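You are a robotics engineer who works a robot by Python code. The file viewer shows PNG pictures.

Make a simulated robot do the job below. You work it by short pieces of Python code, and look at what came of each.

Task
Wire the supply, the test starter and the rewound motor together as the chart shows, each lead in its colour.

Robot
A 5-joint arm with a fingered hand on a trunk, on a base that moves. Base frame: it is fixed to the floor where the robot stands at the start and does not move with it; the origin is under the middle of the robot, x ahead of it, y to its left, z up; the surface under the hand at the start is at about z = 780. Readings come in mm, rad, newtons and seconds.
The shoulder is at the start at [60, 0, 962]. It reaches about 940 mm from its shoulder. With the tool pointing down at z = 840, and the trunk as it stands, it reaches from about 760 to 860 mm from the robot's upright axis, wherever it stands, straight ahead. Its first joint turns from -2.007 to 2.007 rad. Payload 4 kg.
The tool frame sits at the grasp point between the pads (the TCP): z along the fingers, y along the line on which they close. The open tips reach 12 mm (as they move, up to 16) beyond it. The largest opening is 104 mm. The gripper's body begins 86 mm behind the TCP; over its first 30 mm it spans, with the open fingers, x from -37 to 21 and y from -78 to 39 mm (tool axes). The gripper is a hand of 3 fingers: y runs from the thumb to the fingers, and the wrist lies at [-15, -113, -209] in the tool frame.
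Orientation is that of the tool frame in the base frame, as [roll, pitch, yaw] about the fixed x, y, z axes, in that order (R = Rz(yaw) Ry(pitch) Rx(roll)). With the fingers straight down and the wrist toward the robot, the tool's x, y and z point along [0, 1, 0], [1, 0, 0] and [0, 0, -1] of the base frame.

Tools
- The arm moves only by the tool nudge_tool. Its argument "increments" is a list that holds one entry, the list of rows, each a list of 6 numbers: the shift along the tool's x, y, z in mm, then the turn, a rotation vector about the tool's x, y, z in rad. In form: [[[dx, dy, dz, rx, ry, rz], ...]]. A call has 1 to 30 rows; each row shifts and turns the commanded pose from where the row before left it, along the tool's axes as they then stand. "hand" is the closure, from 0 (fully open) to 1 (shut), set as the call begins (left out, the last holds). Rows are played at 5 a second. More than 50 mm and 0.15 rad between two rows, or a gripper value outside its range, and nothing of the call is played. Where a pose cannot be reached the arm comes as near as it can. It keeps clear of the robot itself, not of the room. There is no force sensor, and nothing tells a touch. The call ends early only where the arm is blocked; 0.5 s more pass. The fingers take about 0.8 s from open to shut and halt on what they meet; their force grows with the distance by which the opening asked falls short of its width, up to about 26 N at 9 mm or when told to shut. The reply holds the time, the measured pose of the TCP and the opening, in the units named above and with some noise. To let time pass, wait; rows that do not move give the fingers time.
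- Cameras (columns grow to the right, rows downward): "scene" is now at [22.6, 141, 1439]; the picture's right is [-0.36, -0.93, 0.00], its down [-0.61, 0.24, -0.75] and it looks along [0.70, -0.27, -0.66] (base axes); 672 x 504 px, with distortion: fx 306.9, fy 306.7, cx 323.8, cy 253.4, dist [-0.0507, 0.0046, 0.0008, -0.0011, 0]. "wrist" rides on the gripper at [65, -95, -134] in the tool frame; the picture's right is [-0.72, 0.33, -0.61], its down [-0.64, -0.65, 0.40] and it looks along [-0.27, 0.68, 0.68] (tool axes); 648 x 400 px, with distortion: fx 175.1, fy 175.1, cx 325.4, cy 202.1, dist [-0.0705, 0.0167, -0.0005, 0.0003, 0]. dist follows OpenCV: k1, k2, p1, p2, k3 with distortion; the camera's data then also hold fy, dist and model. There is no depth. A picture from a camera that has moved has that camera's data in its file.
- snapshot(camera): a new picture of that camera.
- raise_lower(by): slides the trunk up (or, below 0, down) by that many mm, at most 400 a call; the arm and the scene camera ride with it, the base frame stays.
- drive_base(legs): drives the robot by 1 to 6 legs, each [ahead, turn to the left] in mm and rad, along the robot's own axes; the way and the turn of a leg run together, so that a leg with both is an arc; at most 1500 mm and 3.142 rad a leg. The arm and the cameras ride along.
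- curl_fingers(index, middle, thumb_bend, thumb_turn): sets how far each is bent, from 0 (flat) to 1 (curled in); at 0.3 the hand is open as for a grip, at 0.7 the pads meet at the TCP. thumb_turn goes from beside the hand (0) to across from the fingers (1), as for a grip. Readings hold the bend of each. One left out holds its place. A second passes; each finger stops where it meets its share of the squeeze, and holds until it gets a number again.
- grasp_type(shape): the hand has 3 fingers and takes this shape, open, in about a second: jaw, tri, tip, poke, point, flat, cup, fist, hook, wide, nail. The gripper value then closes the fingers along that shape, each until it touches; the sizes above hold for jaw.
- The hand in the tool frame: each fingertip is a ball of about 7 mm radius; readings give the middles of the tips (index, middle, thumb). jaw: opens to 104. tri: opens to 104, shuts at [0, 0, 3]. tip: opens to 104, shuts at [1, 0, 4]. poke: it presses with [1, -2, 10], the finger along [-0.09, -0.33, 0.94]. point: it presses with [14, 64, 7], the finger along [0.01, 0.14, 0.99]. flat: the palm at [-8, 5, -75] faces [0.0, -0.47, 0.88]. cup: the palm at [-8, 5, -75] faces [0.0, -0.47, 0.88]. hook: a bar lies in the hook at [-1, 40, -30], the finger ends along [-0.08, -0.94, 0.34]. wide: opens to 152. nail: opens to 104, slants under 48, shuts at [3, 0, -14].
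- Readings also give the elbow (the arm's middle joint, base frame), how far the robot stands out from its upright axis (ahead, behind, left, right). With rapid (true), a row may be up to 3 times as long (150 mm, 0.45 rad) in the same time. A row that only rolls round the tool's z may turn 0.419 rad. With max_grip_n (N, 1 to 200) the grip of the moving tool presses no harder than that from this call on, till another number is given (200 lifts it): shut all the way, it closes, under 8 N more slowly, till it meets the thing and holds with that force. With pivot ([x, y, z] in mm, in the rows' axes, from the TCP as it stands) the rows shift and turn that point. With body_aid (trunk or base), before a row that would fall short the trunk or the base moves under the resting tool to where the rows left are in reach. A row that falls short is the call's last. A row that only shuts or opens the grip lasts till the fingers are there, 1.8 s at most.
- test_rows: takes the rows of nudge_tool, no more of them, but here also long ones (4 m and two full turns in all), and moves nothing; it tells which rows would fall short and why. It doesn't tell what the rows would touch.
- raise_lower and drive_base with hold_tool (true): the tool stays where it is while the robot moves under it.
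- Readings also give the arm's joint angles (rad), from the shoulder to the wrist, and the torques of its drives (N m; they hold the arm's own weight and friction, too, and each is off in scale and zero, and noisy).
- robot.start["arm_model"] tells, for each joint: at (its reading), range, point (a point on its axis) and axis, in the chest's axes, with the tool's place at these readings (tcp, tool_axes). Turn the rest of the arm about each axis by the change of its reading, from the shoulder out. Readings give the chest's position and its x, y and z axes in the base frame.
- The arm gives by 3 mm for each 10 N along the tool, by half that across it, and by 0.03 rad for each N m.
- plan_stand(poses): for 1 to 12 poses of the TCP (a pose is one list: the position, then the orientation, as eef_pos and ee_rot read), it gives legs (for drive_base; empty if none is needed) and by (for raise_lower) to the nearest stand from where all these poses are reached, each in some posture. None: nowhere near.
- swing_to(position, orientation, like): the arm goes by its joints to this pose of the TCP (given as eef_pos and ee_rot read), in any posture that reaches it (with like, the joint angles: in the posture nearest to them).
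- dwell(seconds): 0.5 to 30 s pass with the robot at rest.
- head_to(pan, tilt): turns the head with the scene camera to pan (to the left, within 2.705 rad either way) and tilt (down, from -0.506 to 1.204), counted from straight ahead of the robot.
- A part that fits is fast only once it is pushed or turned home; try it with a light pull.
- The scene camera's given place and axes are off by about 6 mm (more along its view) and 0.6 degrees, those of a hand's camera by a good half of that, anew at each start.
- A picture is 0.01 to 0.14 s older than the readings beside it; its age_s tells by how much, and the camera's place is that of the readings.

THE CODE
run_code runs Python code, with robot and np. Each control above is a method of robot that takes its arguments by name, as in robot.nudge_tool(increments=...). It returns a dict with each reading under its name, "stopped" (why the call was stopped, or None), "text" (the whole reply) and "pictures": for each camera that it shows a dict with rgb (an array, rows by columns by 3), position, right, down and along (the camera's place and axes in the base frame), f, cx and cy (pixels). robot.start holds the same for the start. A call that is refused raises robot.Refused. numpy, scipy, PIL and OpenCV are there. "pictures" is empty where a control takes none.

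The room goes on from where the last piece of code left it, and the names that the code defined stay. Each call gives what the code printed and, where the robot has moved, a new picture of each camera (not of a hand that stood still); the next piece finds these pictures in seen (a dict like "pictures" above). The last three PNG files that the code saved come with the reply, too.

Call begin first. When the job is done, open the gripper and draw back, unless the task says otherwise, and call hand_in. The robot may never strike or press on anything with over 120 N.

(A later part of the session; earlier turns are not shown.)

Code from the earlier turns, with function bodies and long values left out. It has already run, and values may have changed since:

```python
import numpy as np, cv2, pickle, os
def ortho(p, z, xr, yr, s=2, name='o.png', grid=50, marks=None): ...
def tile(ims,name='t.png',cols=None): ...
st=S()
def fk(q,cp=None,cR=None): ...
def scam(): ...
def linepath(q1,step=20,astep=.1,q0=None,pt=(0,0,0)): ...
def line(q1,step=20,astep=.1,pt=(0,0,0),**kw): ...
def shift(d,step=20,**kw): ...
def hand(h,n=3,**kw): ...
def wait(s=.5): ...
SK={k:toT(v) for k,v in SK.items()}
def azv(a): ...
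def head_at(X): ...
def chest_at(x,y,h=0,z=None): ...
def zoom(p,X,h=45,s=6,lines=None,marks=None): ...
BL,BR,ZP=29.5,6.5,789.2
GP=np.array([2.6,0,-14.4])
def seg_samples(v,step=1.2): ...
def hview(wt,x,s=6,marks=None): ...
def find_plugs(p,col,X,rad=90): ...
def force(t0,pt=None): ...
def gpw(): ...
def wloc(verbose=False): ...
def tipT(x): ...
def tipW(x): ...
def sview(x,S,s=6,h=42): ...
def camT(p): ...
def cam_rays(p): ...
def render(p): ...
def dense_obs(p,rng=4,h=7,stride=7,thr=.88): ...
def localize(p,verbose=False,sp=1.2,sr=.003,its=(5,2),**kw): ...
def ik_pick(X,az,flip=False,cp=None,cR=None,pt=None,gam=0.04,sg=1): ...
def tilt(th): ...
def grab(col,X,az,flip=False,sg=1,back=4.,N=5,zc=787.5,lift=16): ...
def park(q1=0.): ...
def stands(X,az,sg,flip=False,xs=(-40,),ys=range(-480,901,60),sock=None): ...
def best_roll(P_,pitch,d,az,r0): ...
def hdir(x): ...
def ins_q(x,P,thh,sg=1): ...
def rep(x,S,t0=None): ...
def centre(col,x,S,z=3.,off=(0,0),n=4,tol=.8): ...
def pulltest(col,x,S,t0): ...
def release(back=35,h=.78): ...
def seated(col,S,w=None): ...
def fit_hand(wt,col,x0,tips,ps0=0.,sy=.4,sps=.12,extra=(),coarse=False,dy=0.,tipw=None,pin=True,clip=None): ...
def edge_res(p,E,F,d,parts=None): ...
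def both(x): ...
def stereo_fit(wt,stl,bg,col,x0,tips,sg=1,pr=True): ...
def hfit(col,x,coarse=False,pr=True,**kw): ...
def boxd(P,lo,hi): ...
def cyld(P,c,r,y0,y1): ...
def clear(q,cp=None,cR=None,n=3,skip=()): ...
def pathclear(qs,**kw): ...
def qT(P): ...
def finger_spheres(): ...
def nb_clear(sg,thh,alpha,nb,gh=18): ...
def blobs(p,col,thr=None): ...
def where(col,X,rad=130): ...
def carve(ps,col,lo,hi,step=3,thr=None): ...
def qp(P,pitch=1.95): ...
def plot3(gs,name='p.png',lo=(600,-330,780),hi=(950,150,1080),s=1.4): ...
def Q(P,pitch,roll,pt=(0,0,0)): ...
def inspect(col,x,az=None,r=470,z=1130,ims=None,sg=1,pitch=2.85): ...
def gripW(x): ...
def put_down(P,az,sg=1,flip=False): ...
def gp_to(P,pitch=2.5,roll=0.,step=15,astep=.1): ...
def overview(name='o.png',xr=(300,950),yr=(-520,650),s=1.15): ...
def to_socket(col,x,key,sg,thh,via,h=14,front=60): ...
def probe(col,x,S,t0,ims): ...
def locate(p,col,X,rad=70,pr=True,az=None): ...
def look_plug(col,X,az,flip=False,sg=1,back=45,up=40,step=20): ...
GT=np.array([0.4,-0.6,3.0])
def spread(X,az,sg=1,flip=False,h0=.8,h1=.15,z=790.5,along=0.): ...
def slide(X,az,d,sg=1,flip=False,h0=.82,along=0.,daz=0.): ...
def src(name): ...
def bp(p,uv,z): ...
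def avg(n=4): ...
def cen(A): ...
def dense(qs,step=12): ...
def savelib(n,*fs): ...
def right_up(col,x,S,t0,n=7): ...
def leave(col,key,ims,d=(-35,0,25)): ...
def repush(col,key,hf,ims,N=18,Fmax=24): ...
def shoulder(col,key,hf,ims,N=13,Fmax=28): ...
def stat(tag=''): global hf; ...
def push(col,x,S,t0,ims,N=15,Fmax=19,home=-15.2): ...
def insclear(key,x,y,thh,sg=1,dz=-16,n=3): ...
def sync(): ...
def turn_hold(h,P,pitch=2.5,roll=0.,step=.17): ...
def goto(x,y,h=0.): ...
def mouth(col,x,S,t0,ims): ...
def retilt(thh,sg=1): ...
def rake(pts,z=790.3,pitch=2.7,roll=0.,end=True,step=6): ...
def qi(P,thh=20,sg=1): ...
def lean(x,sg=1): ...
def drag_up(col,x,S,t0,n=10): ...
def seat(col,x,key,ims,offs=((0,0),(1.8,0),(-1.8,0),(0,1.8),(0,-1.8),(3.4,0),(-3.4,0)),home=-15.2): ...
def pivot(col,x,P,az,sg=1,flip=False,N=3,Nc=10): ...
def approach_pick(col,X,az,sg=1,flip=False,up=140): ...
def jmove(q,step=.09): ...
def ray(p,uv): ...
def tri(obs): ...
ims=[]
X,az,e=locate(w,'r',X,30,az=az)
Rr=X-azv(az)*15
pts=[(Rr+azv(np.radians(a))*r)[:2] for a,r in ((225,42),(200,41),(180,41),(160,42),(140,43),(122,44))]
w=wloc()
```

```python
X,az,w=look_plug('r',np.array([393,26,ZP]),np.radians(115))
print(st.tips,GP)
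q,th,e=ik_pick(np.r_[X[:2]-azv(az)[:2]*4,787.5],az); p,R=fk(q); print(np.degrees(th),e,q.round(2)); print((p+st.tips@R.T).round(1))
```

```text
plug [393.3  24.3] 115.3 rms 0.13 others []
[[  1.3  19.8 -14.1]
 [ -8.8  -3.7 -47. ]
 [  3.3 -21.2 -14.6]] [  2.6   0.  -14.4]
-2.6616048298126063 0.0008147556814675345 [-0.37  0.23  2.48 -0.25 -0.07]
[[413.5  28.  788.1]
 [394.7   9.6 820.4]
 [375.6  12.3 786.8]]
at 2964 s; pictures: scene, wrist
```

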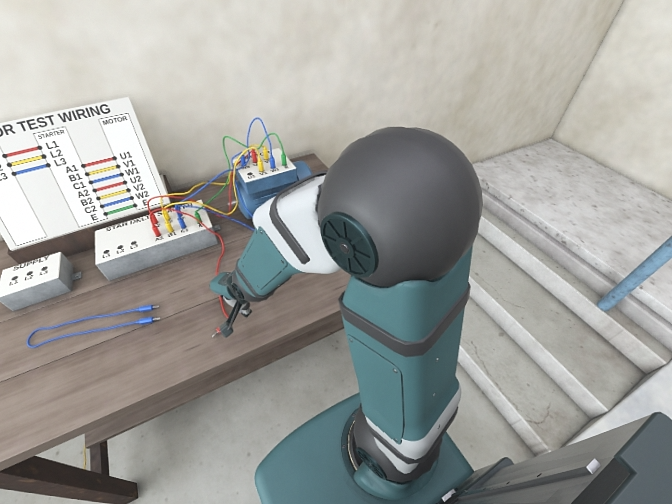

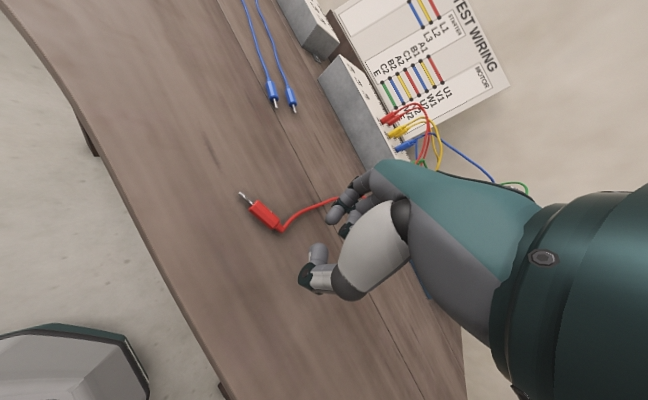

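```python
xh=grab('r',X,az-np.radians(5),False,1)
assert xh is not None
hand(1.0,2,max_grip_n=10); shift([0,0,60],12); ims=[]
xh=inspect('r',xh,np.radians(8),r=470,z=1030,ims=ims,sg=1); print(st.w); tile(ims,'a.png')
```

```text
tilt 1 at [ 0.7 -0.6 -1.1] F [ 0.3  0.1 -0.1] 190
th 9.5 psi -0.1 face 18.6 off [-0.1 -1.   0.8] tip [37.7 -4.7 -8.1] 0.25 65 w 6.8
stereo th 4.1 psi -1.9 face 18.8 off [-0.  -0.5  0.2] tip [ 38.1  -5.1 -11.2] res 17.4 176
 landmarks 165 228 roll 0.0
5.2
at 2981 s; pictures: scene, wrist, a.png
```

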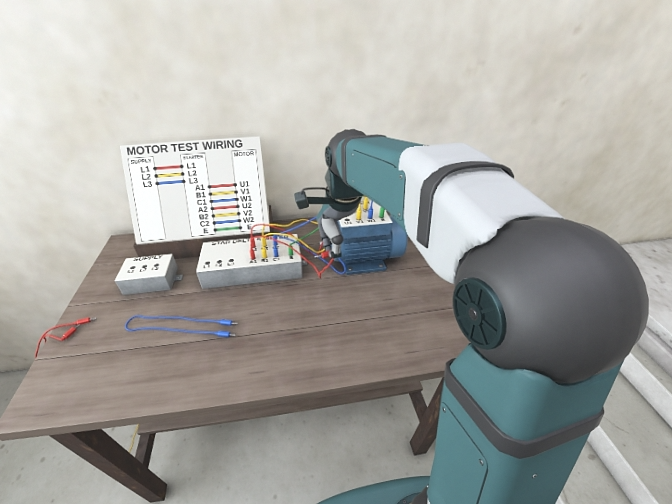

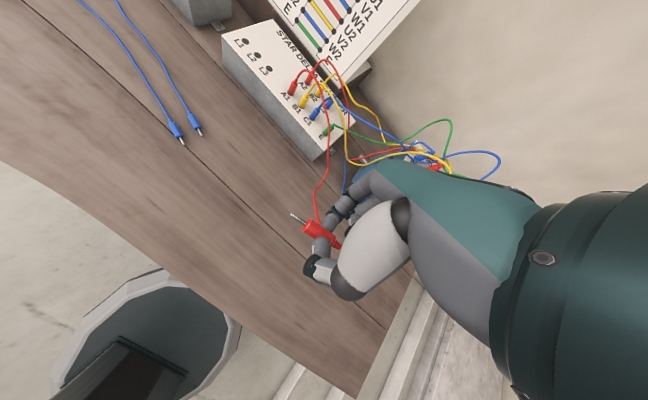

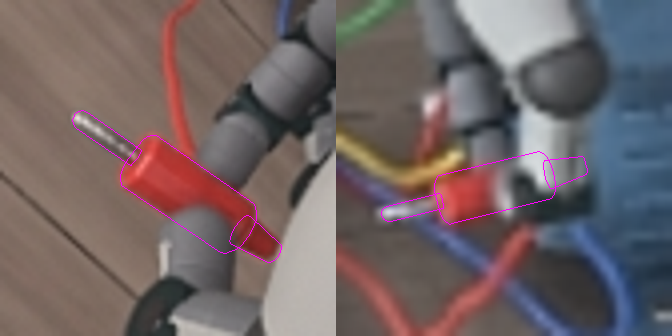

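```python
S=SK['U1']
gp_to([480,-205,1075],2.5,0.,15)
q=ins_q(xh,[480,-205,1040],21,1); print(q.round(2),pathclear(linepath(q,12,.08,pt=GP)))
line(q,12,.08,pt=GP); wait(); xh=hfit('r',xh)
line(ins_q(xh,[610,-185,1000],21,1),12,.08,pt=GP); wait(); xh=hfit('r',xh); print(st.w)
w=wloc(); zoom(w,S+[0,0,30],60,6).save('a.png')
```

```text
[ 0.09 -0.28  2.35 -0.21 -1.34] (90, 'thIP', 'table')
th 3.3 psi -1.9 face 16.4 off [-0.  -0.8 -0.2] tip [ 36.4  -5.  -11.5] 0.11 53 w 3.8
th 3.3 psi -1.9 face 16.3 off [-0.  -0.8 -0.2] tip [ 36.3  -5.  -11.4] 0.1 52 w 3.8
3.8
at 2997 s; pictures: scene, wrist, a.png
```

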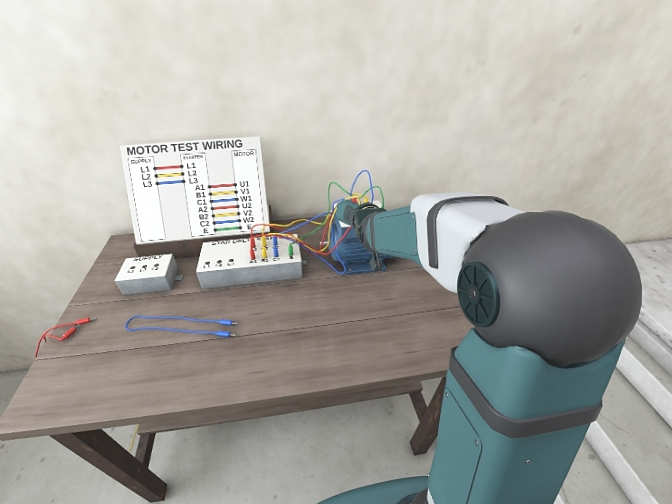

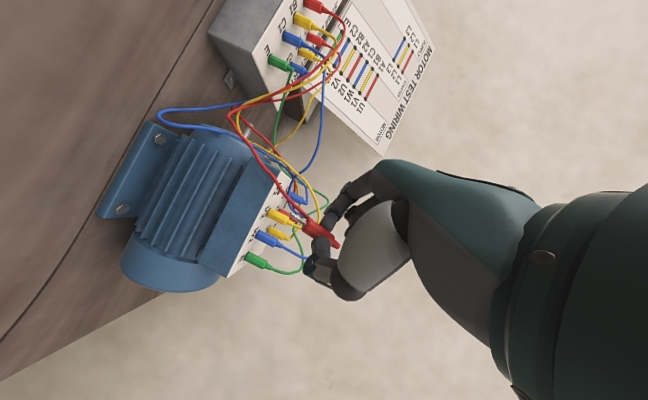

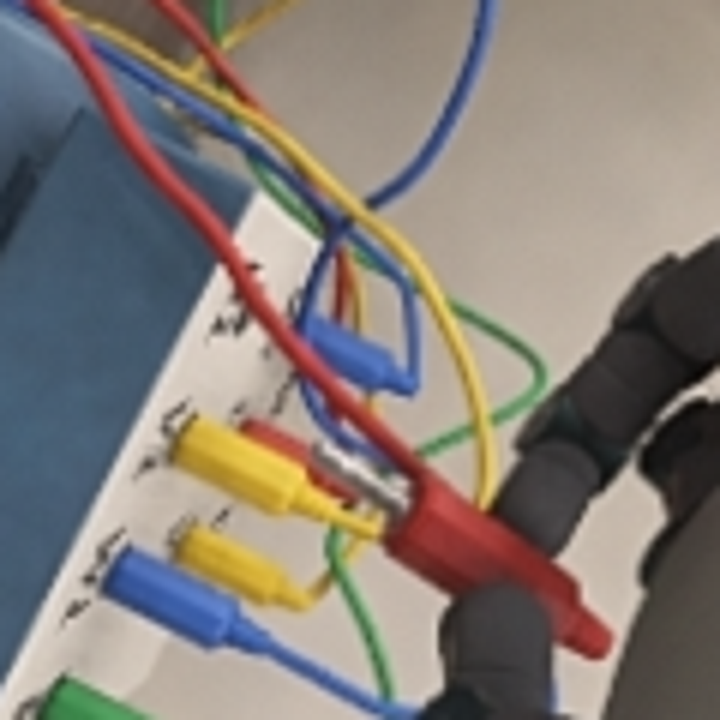

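```python
ims=[]
for P in ([650,-148,985],[685,-155,976]):
    line(ins_q(xh,P,21,1),8,.08,pt=GP); wait(); w=wloc(); ims.append(zoom(w,S+[0,0,30],60,5))
print(st.w); tile(ims,'a.png')
```

```text
3.8
at 3006 s; pictures: scene, wrist, a.png
```

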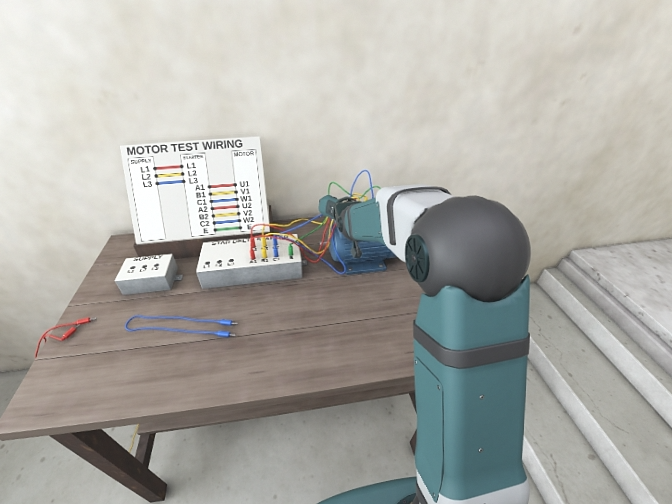

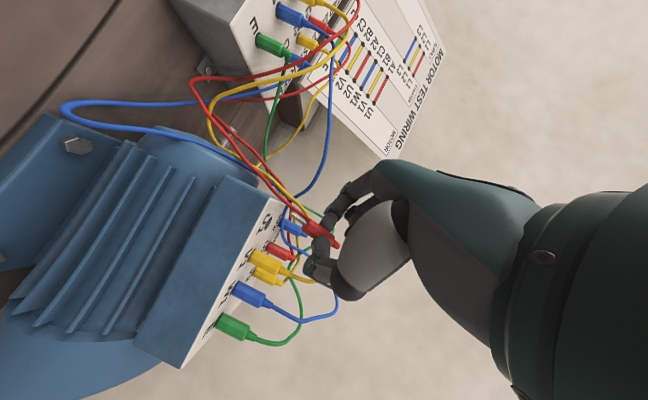

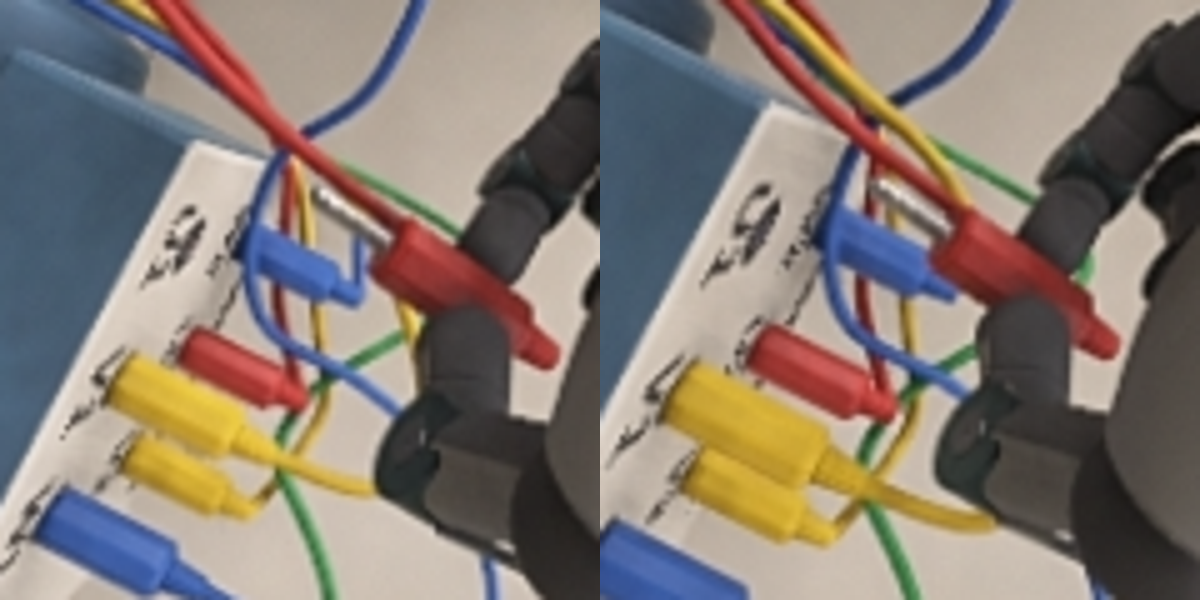

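```python
line(ins_q(xh,S+[0,0,13],21,1),5,.08,pt=GP); wait(); xh=hfit('r',xh); rep(xh,S)
tile([sview(xh,S,5),zoom(st.wl,S+[0,0,30],60,4)],'a.png')
```

```text
th 1.5 psi -1.9 face 18.7 off [-0.  -0.8 -0.1] tip [ 38.8  -5.1 -12.3] 0.17 60 w 3.8
 tip [-0.8  0.2 11.1] dir [-0.28  0.18] th 1 F None w 3.8 nl 179 fit 0.17/60
at 3012 s; pictures: scene, wrist, a.png
```

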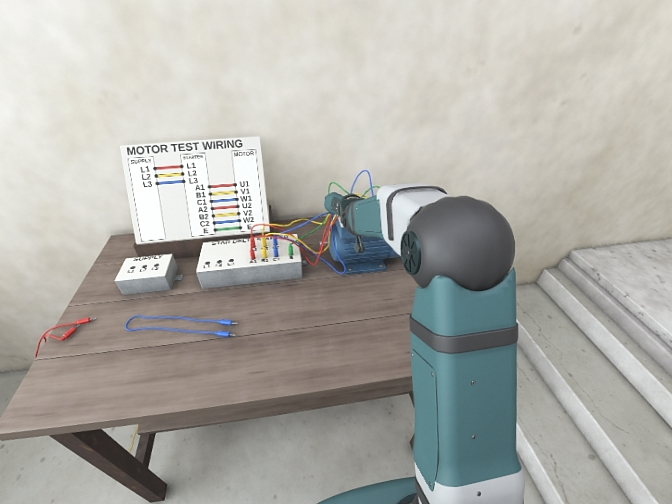

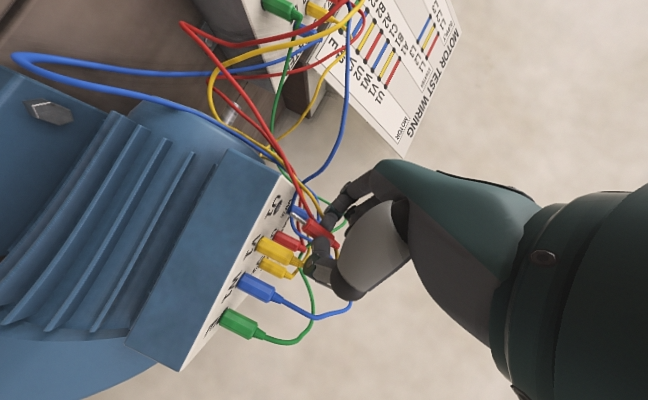

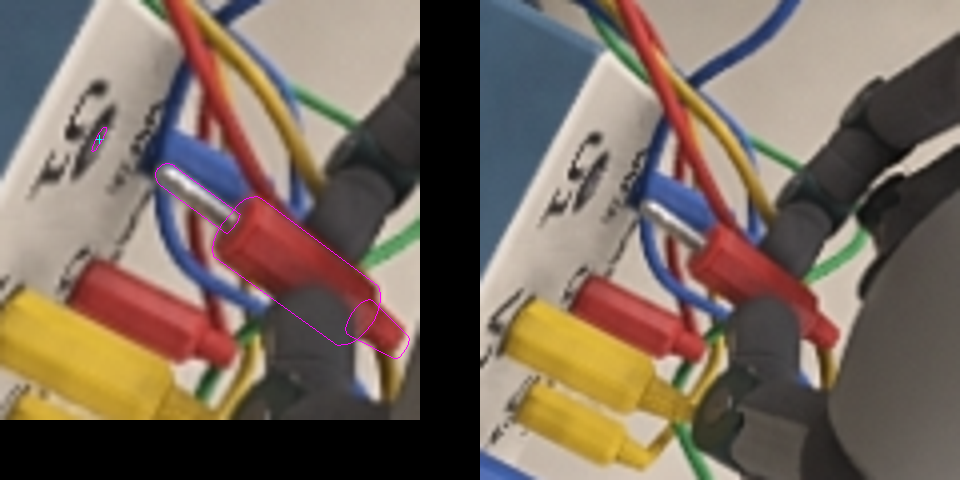

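```python
ims=[]
xh,ok=seat('r',xh,'U1',ims,offs=((0,0),(1.8,0),(-1.8,0))); print(ok,st.w); tile(ims,'a.png')
```

```text
tip [ 0.  -0.   4.4] dir [-0.29  0.19] th 1 F None w 3.8 nl 173 fit 0.16/65
 tip [-0.3  0.2  3.2] dir [-0.29  0.19] th 1 F [-0.9 -0.4  0.4] w 3.8 nl 175 fit 0.17/66
 tip [-0.4  0.6  1.4] dir [-0.3  0.2] th 0 F [-0.1 -0.4  0.3] w 3.8 nl 176 fit 0.19/64
 tip [-0.3  0.4  0. ] dir [-0.3   0.19] th 0 F [-0.7 -0.3  0.5] w 3.8 nl 171 fit 0.17/66
 tip [-0.3  0.4 -0.4] dir [-0.3   0.19] th 0 F [-0.4 -0.7  2.4] w 3.8 nl 167 fit 0.20/62
 tip [ 0.1  0.6 -0.6] dir [-0.3  0.2] th 0 F [-0.  -0.7  4.7] w 3.8 nl 168 fit 0.27/61
 tip [-0.4  0.4 -0.9] dir [-0.25  0.16] th 4 F [ 2.3 -0.7  3.9] w 3.7 nl 163 fit 0.18/60
 tip [-0.1  0.8 -0.8] dir [-0.21  0.13] th 7 F [ 2.7 -0.1  5.4] w 3.7 nl 174 fit 0.18/61
 tip [-1.   0.5 -0.7] dir [-0.16  0.09] th 11 F [ 3.3 -0.7  5.8] w 3.7 nl 176 fit 0.18/61
 tip [-3.8  2.8 -0.8] dir [-0.2   0.12] th 8 F [ 0.3 -1.4  4.1] w 3.7 nl 164 fit 0.18/61
 tip [-4.   3.1 -0.8] dir [-0.15  0.08] th 12 F [ 1.5 -1.   4.2] w 3.7 nl 171 fit 0.21/60
 tip [-11.2   8.4  -0.6] dir [-0.26  0.17] th 3 F [-2.   0.5  2.7] w 3.7 nl 179 fit 0.16/61
tip slid off
 tip [-11.3   8.3  -0.9] dir [-0.28  0.18] th 2 F [-1.9 -0.8  5.5] w 3.7 nl 174 fit 0.13/64
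not in with (0, 0)
 tip [2.9 0.7 7.2] dir [-0.26  0.17] th 3 F None w 3.7 nl 168 fit 0.25/50
 tip [0.1 1.  2.3] dir [-0.29  0.2 ] th 0 F None w 3.7 nl 171 fit 0.16/65
 tip [1.5 0.  3.2] dir [-0.3  0.2] th -0 F None w 3.7 nl 174 fit 0.17/66
 tip [1.8 0.1 2.3] dir [-0.3  0.2] th 0 F [-1.  -0.6  0.6] w 3.7 nl 173 fit 0.16/66
 tip [ 1.6 -0.5  0.2] dir [-0.3  0.2] th 0 F [-1.  -0.1  0.7] w 3.7 nl 168 fit 0.23/66
 tip [ 1.6 -0.3 -1.5] dir [-0.29  0.19] th 1 F [-1.6 -0.3  1.1] w 3.7 nl 168 fit 0.20/67
 tip [ 2.  -0.1 -3.2] dir [-0.28  0.19] th 1 F [-1.2 -0.7  1.3] w 3.7 nl 174 fit 0.23/67
 tip [ 2.  -0.7 -3.7] dir [-0.28  0.18] th 2 F [-0.4  0.2  3.8] w 3.7 nl 173 fit 0.20/65
 tip [ 2.5 -0.7 -3.5] dir [-0.22  0.14] th 6 F [-0.7 -0.1  4. ] w 3.7 nl 163 fit 0.19/61
 tip [ 2.3 -0.5 -3.5] dir [-0.19  0.11] th 8 F [ 2.3 -0.5  3.3] w 3.7 nl 161 fit 0.27/60
 tip [ 3.1 -1.3 -3.5] dir [-0.11  0.05] th 14 F [ 2.5 -1.2  2.9] w 3.8 nl 175 fit 0.19/61
 tip [ 2.1 -0.5 -4.3] dir [-0.07  0.02] th 17 F [ 1.2 -0.3  3.2] w 3.5 nl 179 fit 0.24/60
 tip [ 1.8 -0.7 -4.7] dir [-0.02 -0.02] th 21 F [ 1.3 -1.7  3. ] w 3.5 nl 173 fit 0.26/59
 tip [ 0.7 -0.5 -6.2] dir [-0.02 -0.02] th 21 F [ 1.9 -0.9  3.9] w 2.6 nl 175 fit 0.30/57
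 tip [-1.3 -0.1 -8.3] dir [-0.05 -0.  ] th 19 F [-0.2  0.2  4.4] w 2.6 nl 161 fit 0.26/58
 tip [-1.  -0.4 -9.8] dir [-0.02 -0.02] th 21 F [ 0.7 -0.5  4.7] w 2.6 nl 158 fit 0.29/59
 tip [-1.1 -0.2 -9.7] dir [-0.03 -0.02] th 20 F [ 0.2 -0.8  7.1] w 2.6 nl 162 fit 0.28/56
 tip [ -1.7  -0.  -10.9] dir [-0.06  0.01] th 18 F [ 1.1 -0.1  8.7] w 2.4 nl 167 fit 0.28/58
 tip [ -0.7  -0.2 -11.4] dir [-0.03 -0.01] th 20 F [ 0.2 -1.2 10.4] w 2.4 nl 166 fit 0.22/58
 tip [ -0.1  -0.5 -12.2] dir [-0.01 -0.03] th 22 F [-0.3 -2.1 12.7] w 2.4 nl 170 fit 0.22/55
 tip [ -0.3  -1.1 -15.5] dir [ 0.01 -0.05] th 23 F [ 1.1 -0.9 10.9] w 2.4 nl 152 fit 0.23/58
 tip [ -0.9  -0.5 -16.5] dir [-0.02 -0.02] th 21 F [ 0.5  0.1 12.9] w 2.4 nl 162 fit 0.29/55
 tip [ -2.9  -0.  -16.5] dir [-0.09  0.03] th 16 F [ 2.9  0.3 -3. ] w 2.1 nl 156 fit 0.20/60
holds True
True 2.1
at 3053 s; pictures: scene, wrist, a.png
```

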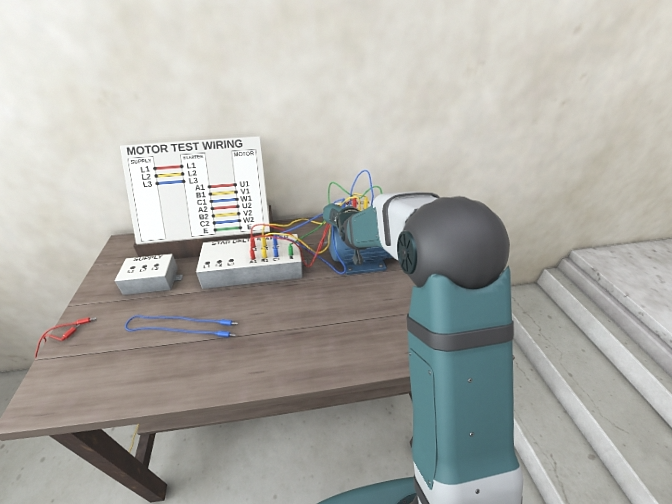

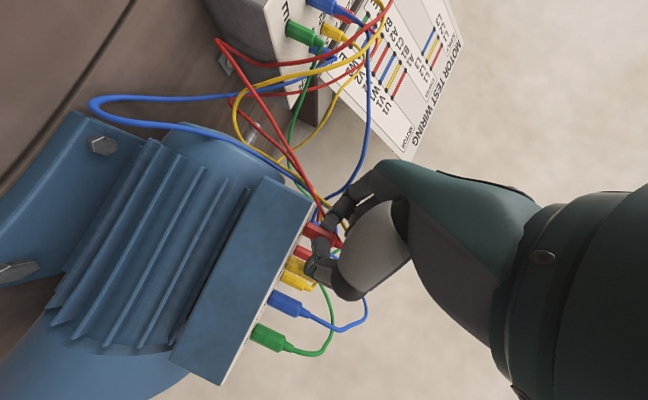

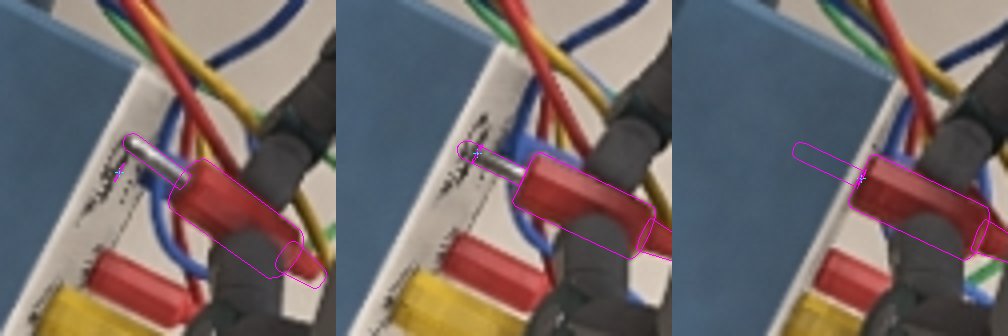

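```python
ims=[]; leave('r','U1',ims,d=(-35,0,15)); tile(ims,'a.png')
gp_to([520,-170,1080],2.3,-.3); park(1.0); head_at([700,-100,900]); wait()
sc,n=localize(scam()); zoom(sc,np.array([707,-100,930.]),110,4).save('b.png')
```

```text
seat -0.3
at 3067 s; pictures: scene, wrist, a.png, b.png
```

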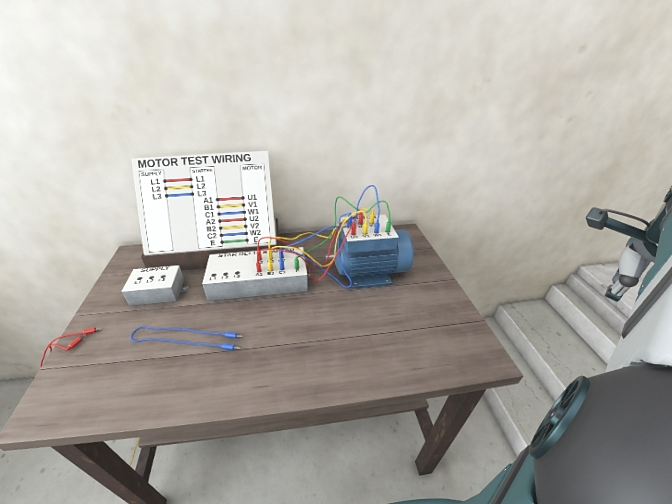

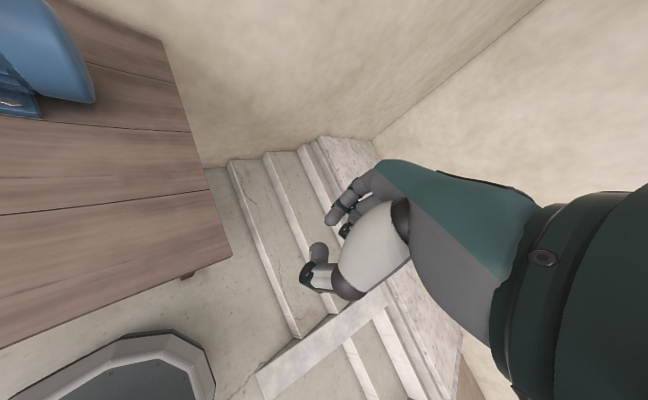

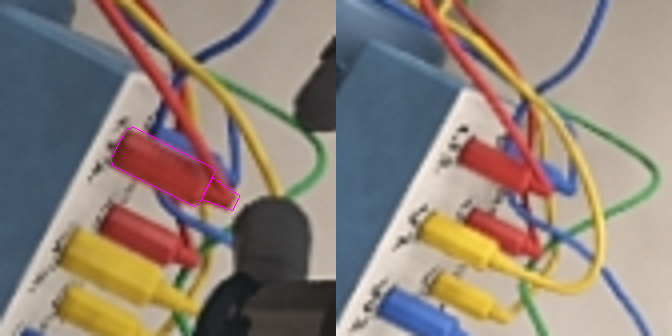

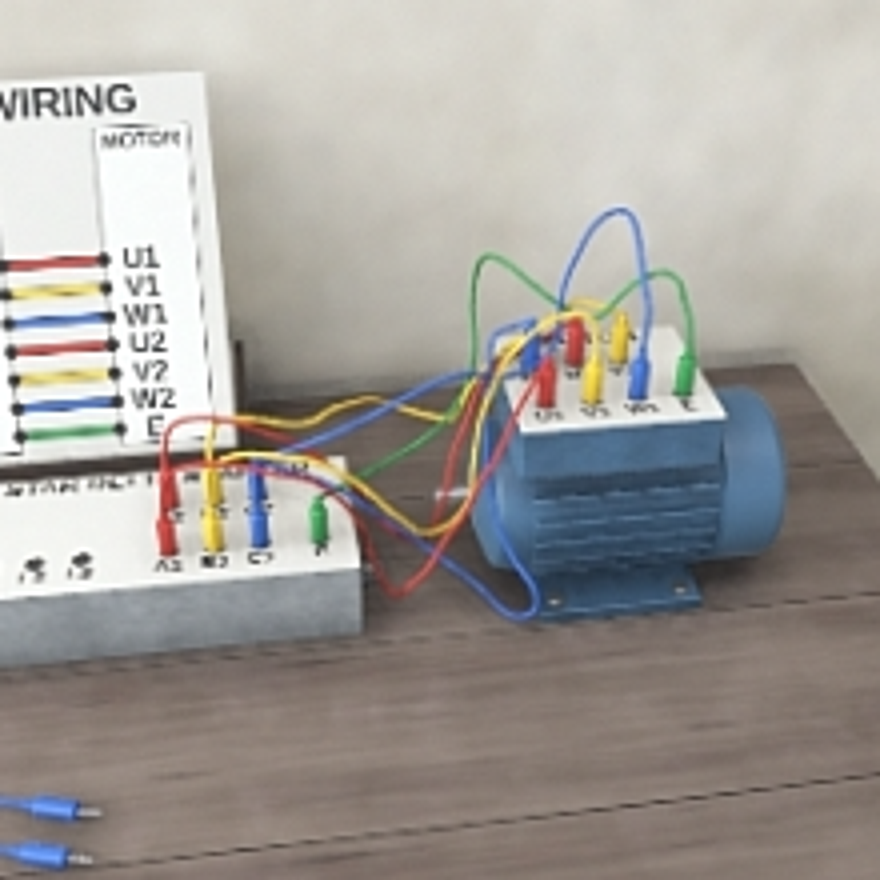

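```python
overview('o.png',(300,800),(-100,650),1.5)
XF,aF,e=locate(st.sc,'b',[530,185,ZP],18,az=np.radians(-105)); XN,aN,e=locate(st.sc,'b',[493,188,ZP],18,az=np.radians(-105))
for x,y in [(50,260),(50,300),(30,300),(50,340)]:
    cp,cR=chest_at(x,y); print((x,y))
    for X in (XF,XN,np.array([470,200,790.]),np.array([415,205,790.])):
        q,th,e=ik_pick(np.r_[X[:2],790],np.radians(-105),True,cp,cR); q2,th2,e2=ik_pick(np.r_[X[:2],790],np.radians(-105),False,cp,cR,sg=-1,pt=GT,gam=.02)
        print('  ',X[:2].round(),'flip',q.round(2),np.degrees(th).round(),round(e,1),clear(q,cp,cR,n=1,skip=('table',)),'| fwd',round(tilt(th2)),round(e2,1))
    for k in ('sL3','tL3'):
        try: print('  ',k,insclear(k,x,y,21))
        except Exception as e: print(k,e)
```

```text
plug [528.9 181.9] -106.3 rms 0.064 others []
plug [492.5 185.7] -105.2 rms 0.063 others []
(50, 260)
   [529. 182.] flip [ 0.13  0.76  1.54  1.54 -2.98] 6.0 0.0 [(48, 'w2', 'starter')] | fwd -2 0.0
   [492. 186.] flip [ 0.13  0.67  1.7   1.46 -2.98] 6.0 0.0 [(74, 'w1', 'starter')] | fwd -1 1.3
   [470. 200.] flip [ 0.1   0.62  1.8   1.42 -2.94] 7.0 0.0 [(87, 'w1', 'starter')] | fwd -2 21.1
   [415. 205.] flip [ 0.1   0.5   2.01  1.32 -2.94] 7.0 0.0 [(126, 'wrist', 'starter')] | fwd -1 63.3
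   sL3 (13, 0, [(12, 'thIP', 'supply'), (40, 'cam', 'table'), (74, 'iDIP', 'stand')])
   tL3 (-6, 0, [(12, 'thIP', 'starter'), (37, 'thIP', 'plugA1'), (50, 'cam', 'table')])
(50, 300)
   [529. 182.] flip [ 0.19  0.78  1.5   1.56 -2.98] 6.0 21.9 [(46, 'w2', 'starter')] | fwd 2 0.0
   [492. 186.] flip [ 0.2   0.69  1.67  1.48 -2.98] 6.0 23.9 [(72, 'w2', 'starter')] | fwd 3 0.0
   [470. 200.] flip [ 0.18  0.63  1.77  1.43 -2.98] 6.0 17.8 [(87, 'w1', 'starter')] | fwd 2 13.0
   [415. 205.] flip [ 0.19  0.52  1.98  1.33 -2.98] 6.0 21.2 [(125, 'wrist', 'starter')] | fwd 3 54.9
   sL3 (10, 0, [(12, 'thIP', 'supply'), (40, 'cam', 'table'), (72, 'iDIP', 'stand')])
   tL3 (-10, 0, [(12, 'thIP', 'starter'), (39, 'thIP', 'plugA1'), (50, 'cam', 'table')])
(30, 300)
   [529. 182.] flip [ 0.19  0.83  1.4   1.6  -2.98] 6.0 19.7 [(47, 'w2', 'starter')] | fwd 1 0.0
   [492. 186.] flip [ 0.19  0.73  1.58  1.52 -2.98] 6.0 21.6 [(73, 'w2', 'starter')] | fwd 2 0.0
   [470. 200.] flip [ 0.18  0.67  1.69  1.47 -2.98] 6.0 15.6 [(88, 'w1', 'starter')] | fwd 1 0.0
   [415. 205.] flip [ 0.18  0.56  1.91  1.37 -2.98] 6.0 18.7 [(126, 'wrist', 'starter')] | fwd 2 40.2
   sL3 (9, 0, [(12, 'thIP', 'supply'), (40, 'cam', 'table'), (72, 'iDIP', 'stand')])
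   tL3 (-10, 0, [(12, 'thIP', 'starter'), (39, 'thIP', 'plugA1'), (50, 'cam', 'table')])
(50, 340)
   [529. 182.] flip [0.35 0.79 1.45 1.59 2.98] -6.0 14.8 [(55, 'cam', 'starter')] | fwd 5 0.0
   [492. 186.] flip [0.36 0.71 1.62 1.51 2.98] -6.0 9.6 [(83, 'w1', 'starter')] | fwd 6 0.0
   [470. 200.] flip [0.36 0.65 1.73 1.46 2.98] -6.0 12.9 [(99, 'w1', 'starter')] | fwd 6 3.2
   [415. 205.] flip [0.38 0.53 1.94 1.36 2.98] -6.0 3.2 [(138, 'wrist', 'starter')] | fwd 6 44.6
   sL3 (6, 0, [(12, 'thIP', 'supply'), (40, 'cam', 'table'), (70, 'iDIP', 'stand')])
   tL3 (-14, 0, [(12, 'thIP', 'starter'), (42, 'thIP', 'plugA1'), (50, 'cam', 'table')])
at 3067 s; pictures: o.png
```

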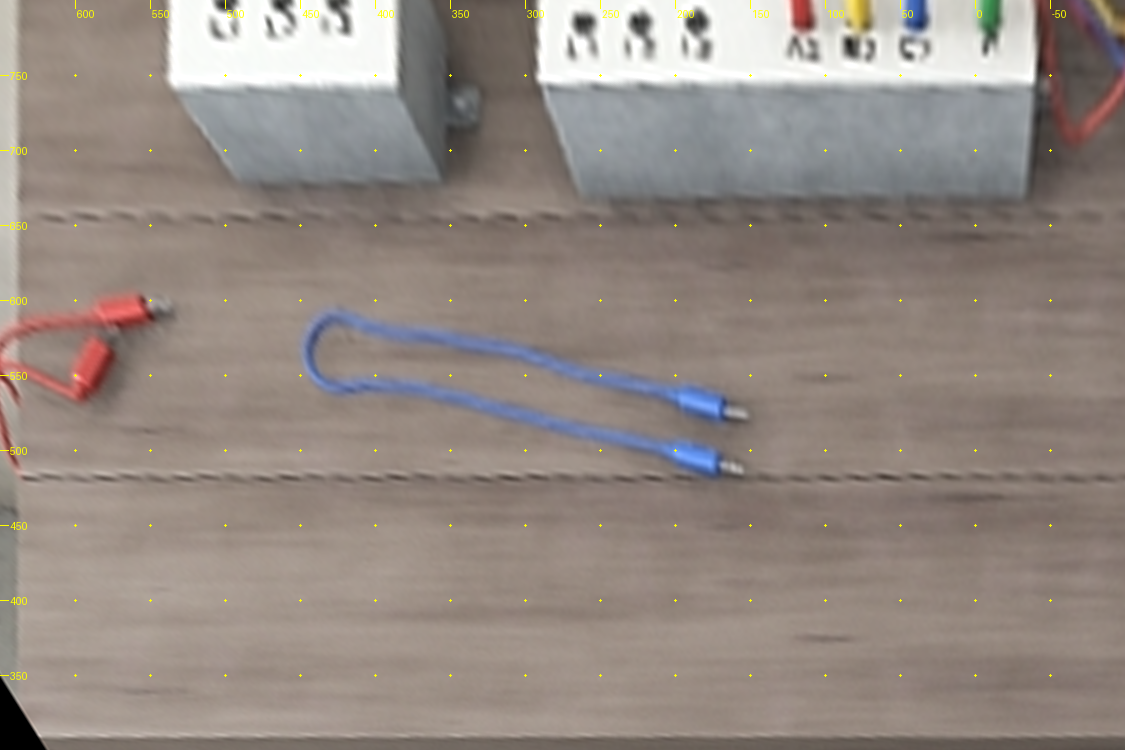

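```python
park(0.5); goto(25,235,0); park(0.1)
gp_to([470,200,1030],2.85,-.9,25); gp_to([470,200,960],3.5,-2.0,25)
q,th,e=ik_pick(XN-azv(aN)*45+[0,0,80],aN,True); print(q.round(2),np.degrees(th),e,pathclear(linepath(q),skip=('table',)))
assert e<1; line(q,15); st.ps=None
XN,aN,w=look_plug('b',XN,aN,True,1)
XN,aN,e=locate(w,'b',[492,186,ZP],18,az=aN); XF,aF,e=locate(w,'b',XF,18,az=aF)
ortho(w,789,(400,600),(100,300),3,'o.png',marks=[XN,XF]);
```

```text
base [ 20.214 228.938   0.009]
[-0.06  0.66  1.48  1.73 -2.73] 15.63277417410599 0.0003373855388643668 (114, 'flange', 'starter')
plug [495.4 184.4] -105.6 rms 0.07 others [([530.0, 180.0], -109)]
plug [495.4 184.4] -105.6 rms 0.07 others []
plug [531.8 180.7] -106.7 rms 0.066 others []
at 3091 s; pictures: scene, wrist, o.png
```

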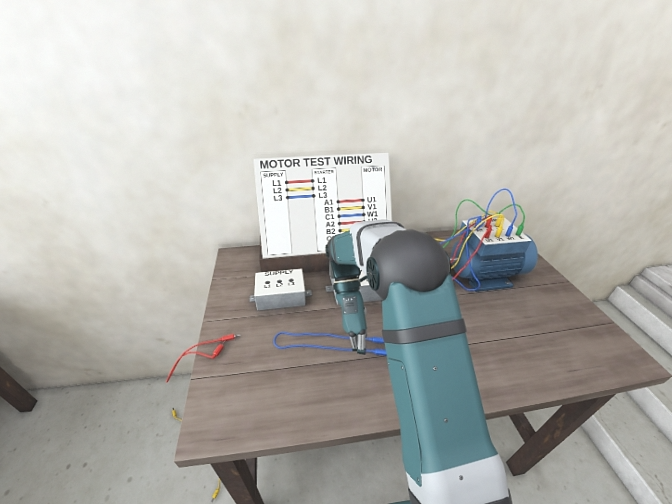

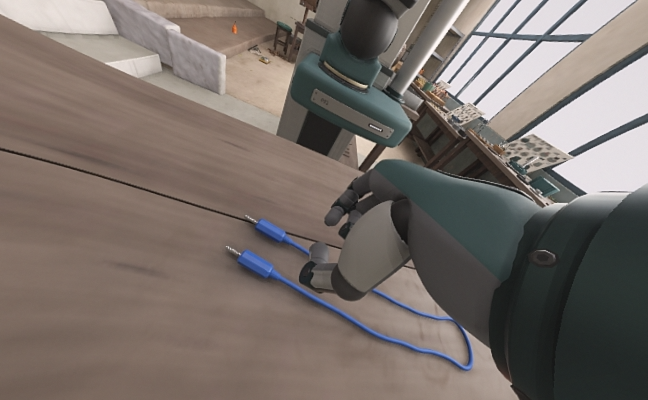

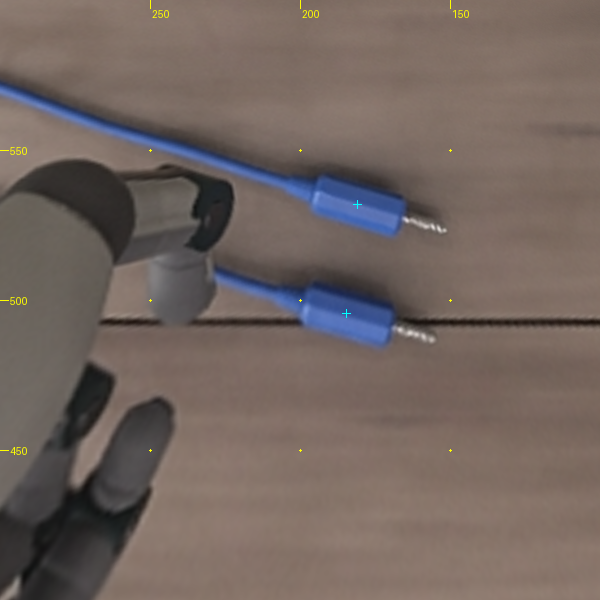

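```python
XN,aN=slide(XN,aN,(-68,10),flip=True,daz=np.radians(-10))
XF,aF,w=look_plug('b',XF,aF,True,1)
ortho(w,789,(380,600),(100,330),3,'o.png',marks=[XN,XF]);
q,th,e=ik_pick(np.r_[XF[:2],790],aF,True); print(q.round(2),np.degrees(th),e,clear(q,skip=('table',)))
```

```text
slide: down [-0.1 -0.   0.4] w 20.5
 grip 13.0 13.0
plug [531.  179.9] -107.0 rms 0.083 others []
[ 0.06  0.84  1.4   1.62 -2.84] 11.25430271899126 0.0004412459754887705 [(42, 'w2', 'starter'), (63, 'cam', 'plugA1'), (71, 'cam', 'plugB1')]
at 3112 s; pictures: scene, wrist, o.png
```

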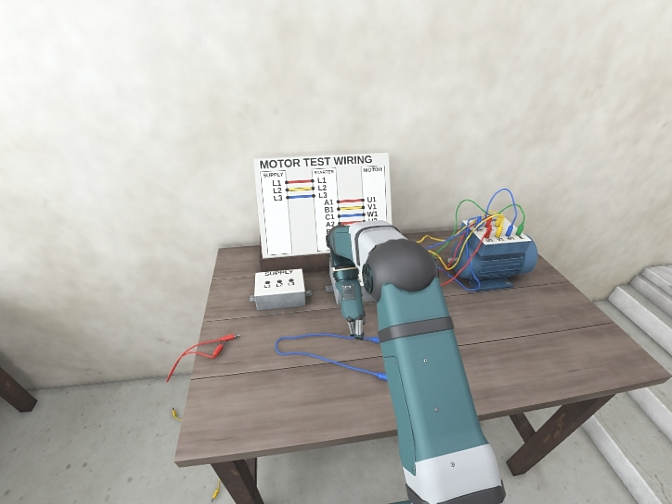

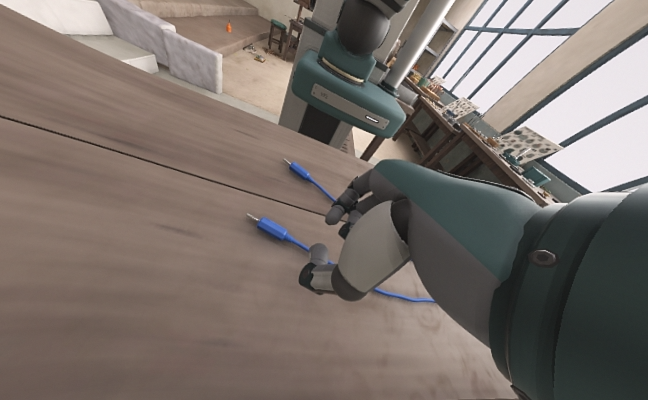

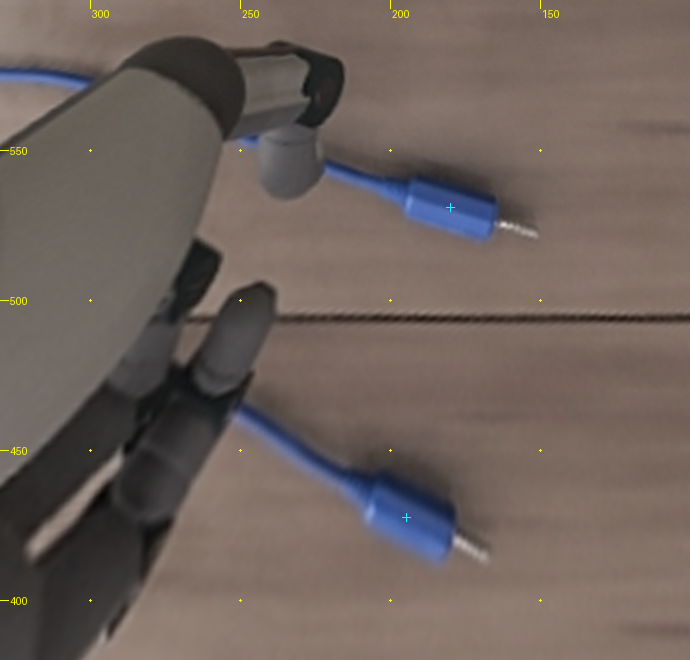

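```python
xh=grab('b',XF,aF,True,1)
assert xh is not None
hand(1.0,2,max_grip_n=10); shift([0,0,60],12); ims=[]
gp_to([510,220,930],3.5,-2.0,15); gp_to([520,250,990],2.85,-.9,15)
xh=inspect('b',xh,np.radians(5),r=480,z=1010,ims=ims,sg=1); print(st.w); tile(ims,'a.png')
```

```text
tilt 12 at [-0.3  1.1 -0.7] F [ 0.9 -0.4  3.6] None
th 15.1 psi -0.1 face 19.7 off [ 0. -1. -0.] tip [37.5 -3.3 -5.1] 0.2 65 w 8.2
stereo th 6.7 psi -1.7 face 20.3 off [-0.1 -0.9  0.5] tip [38.2 -3.7 -9.8] res 16.4 172
 landmarks 527 128 roll -0.1
7.6
at 3142 s; pictures: scene, wrist, a.png
```

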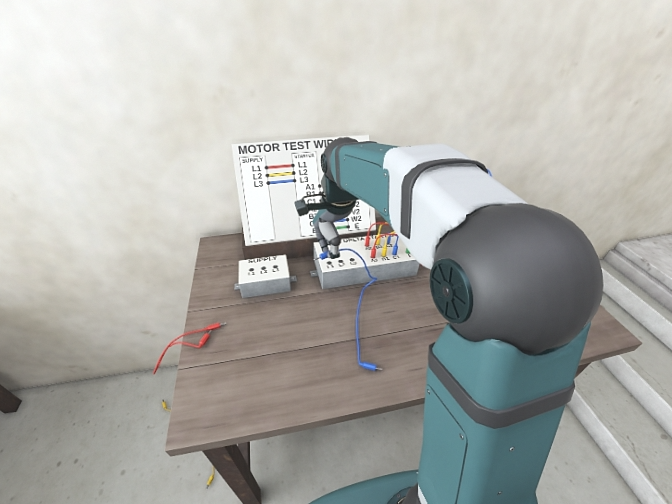

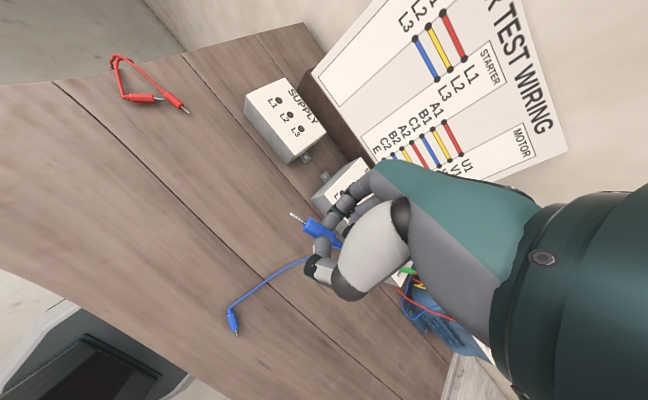

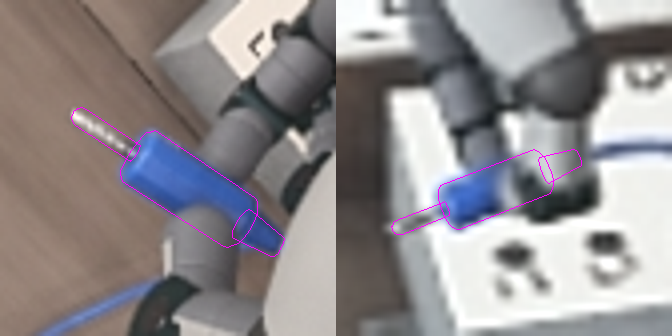

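```python
xh=to_socket('b',xh,'sL3',1,21,[615,365,930]); print(st.w); S=SK['sL3']
ims=[sview(xh,S,5)]; tile(ims,'a.png')
```

```text
clear (90, 'thIP', 'table')
th -4.4 psi -1.7 face 20.5 off [ 0.  -0.9  0.7] tip [ 38.7  -3.7 -16.5] 0.19 65 w 7.6
clear (46, 'iDIP', 'supply')
clear (40, 'thIP', 'supply') final [(10, 'thIP', 'supply'), (38, 'cam', 'table'), (60, 'iDIP', 'stand')]
th -4.6 psi -1.7 face 20.3 off [ 0.  -0.9  0.7] tip [ 38.5  -3.7 -16.7] 0.24 64 w 7.6
 tip [-0.7 -0.7 15.3] dir [-0.41  0.15] th -5 F None w 7.6 nl 280 fit 0.24/64
7.6
at 3153 s; pictures: scene, wrist, a.png
```

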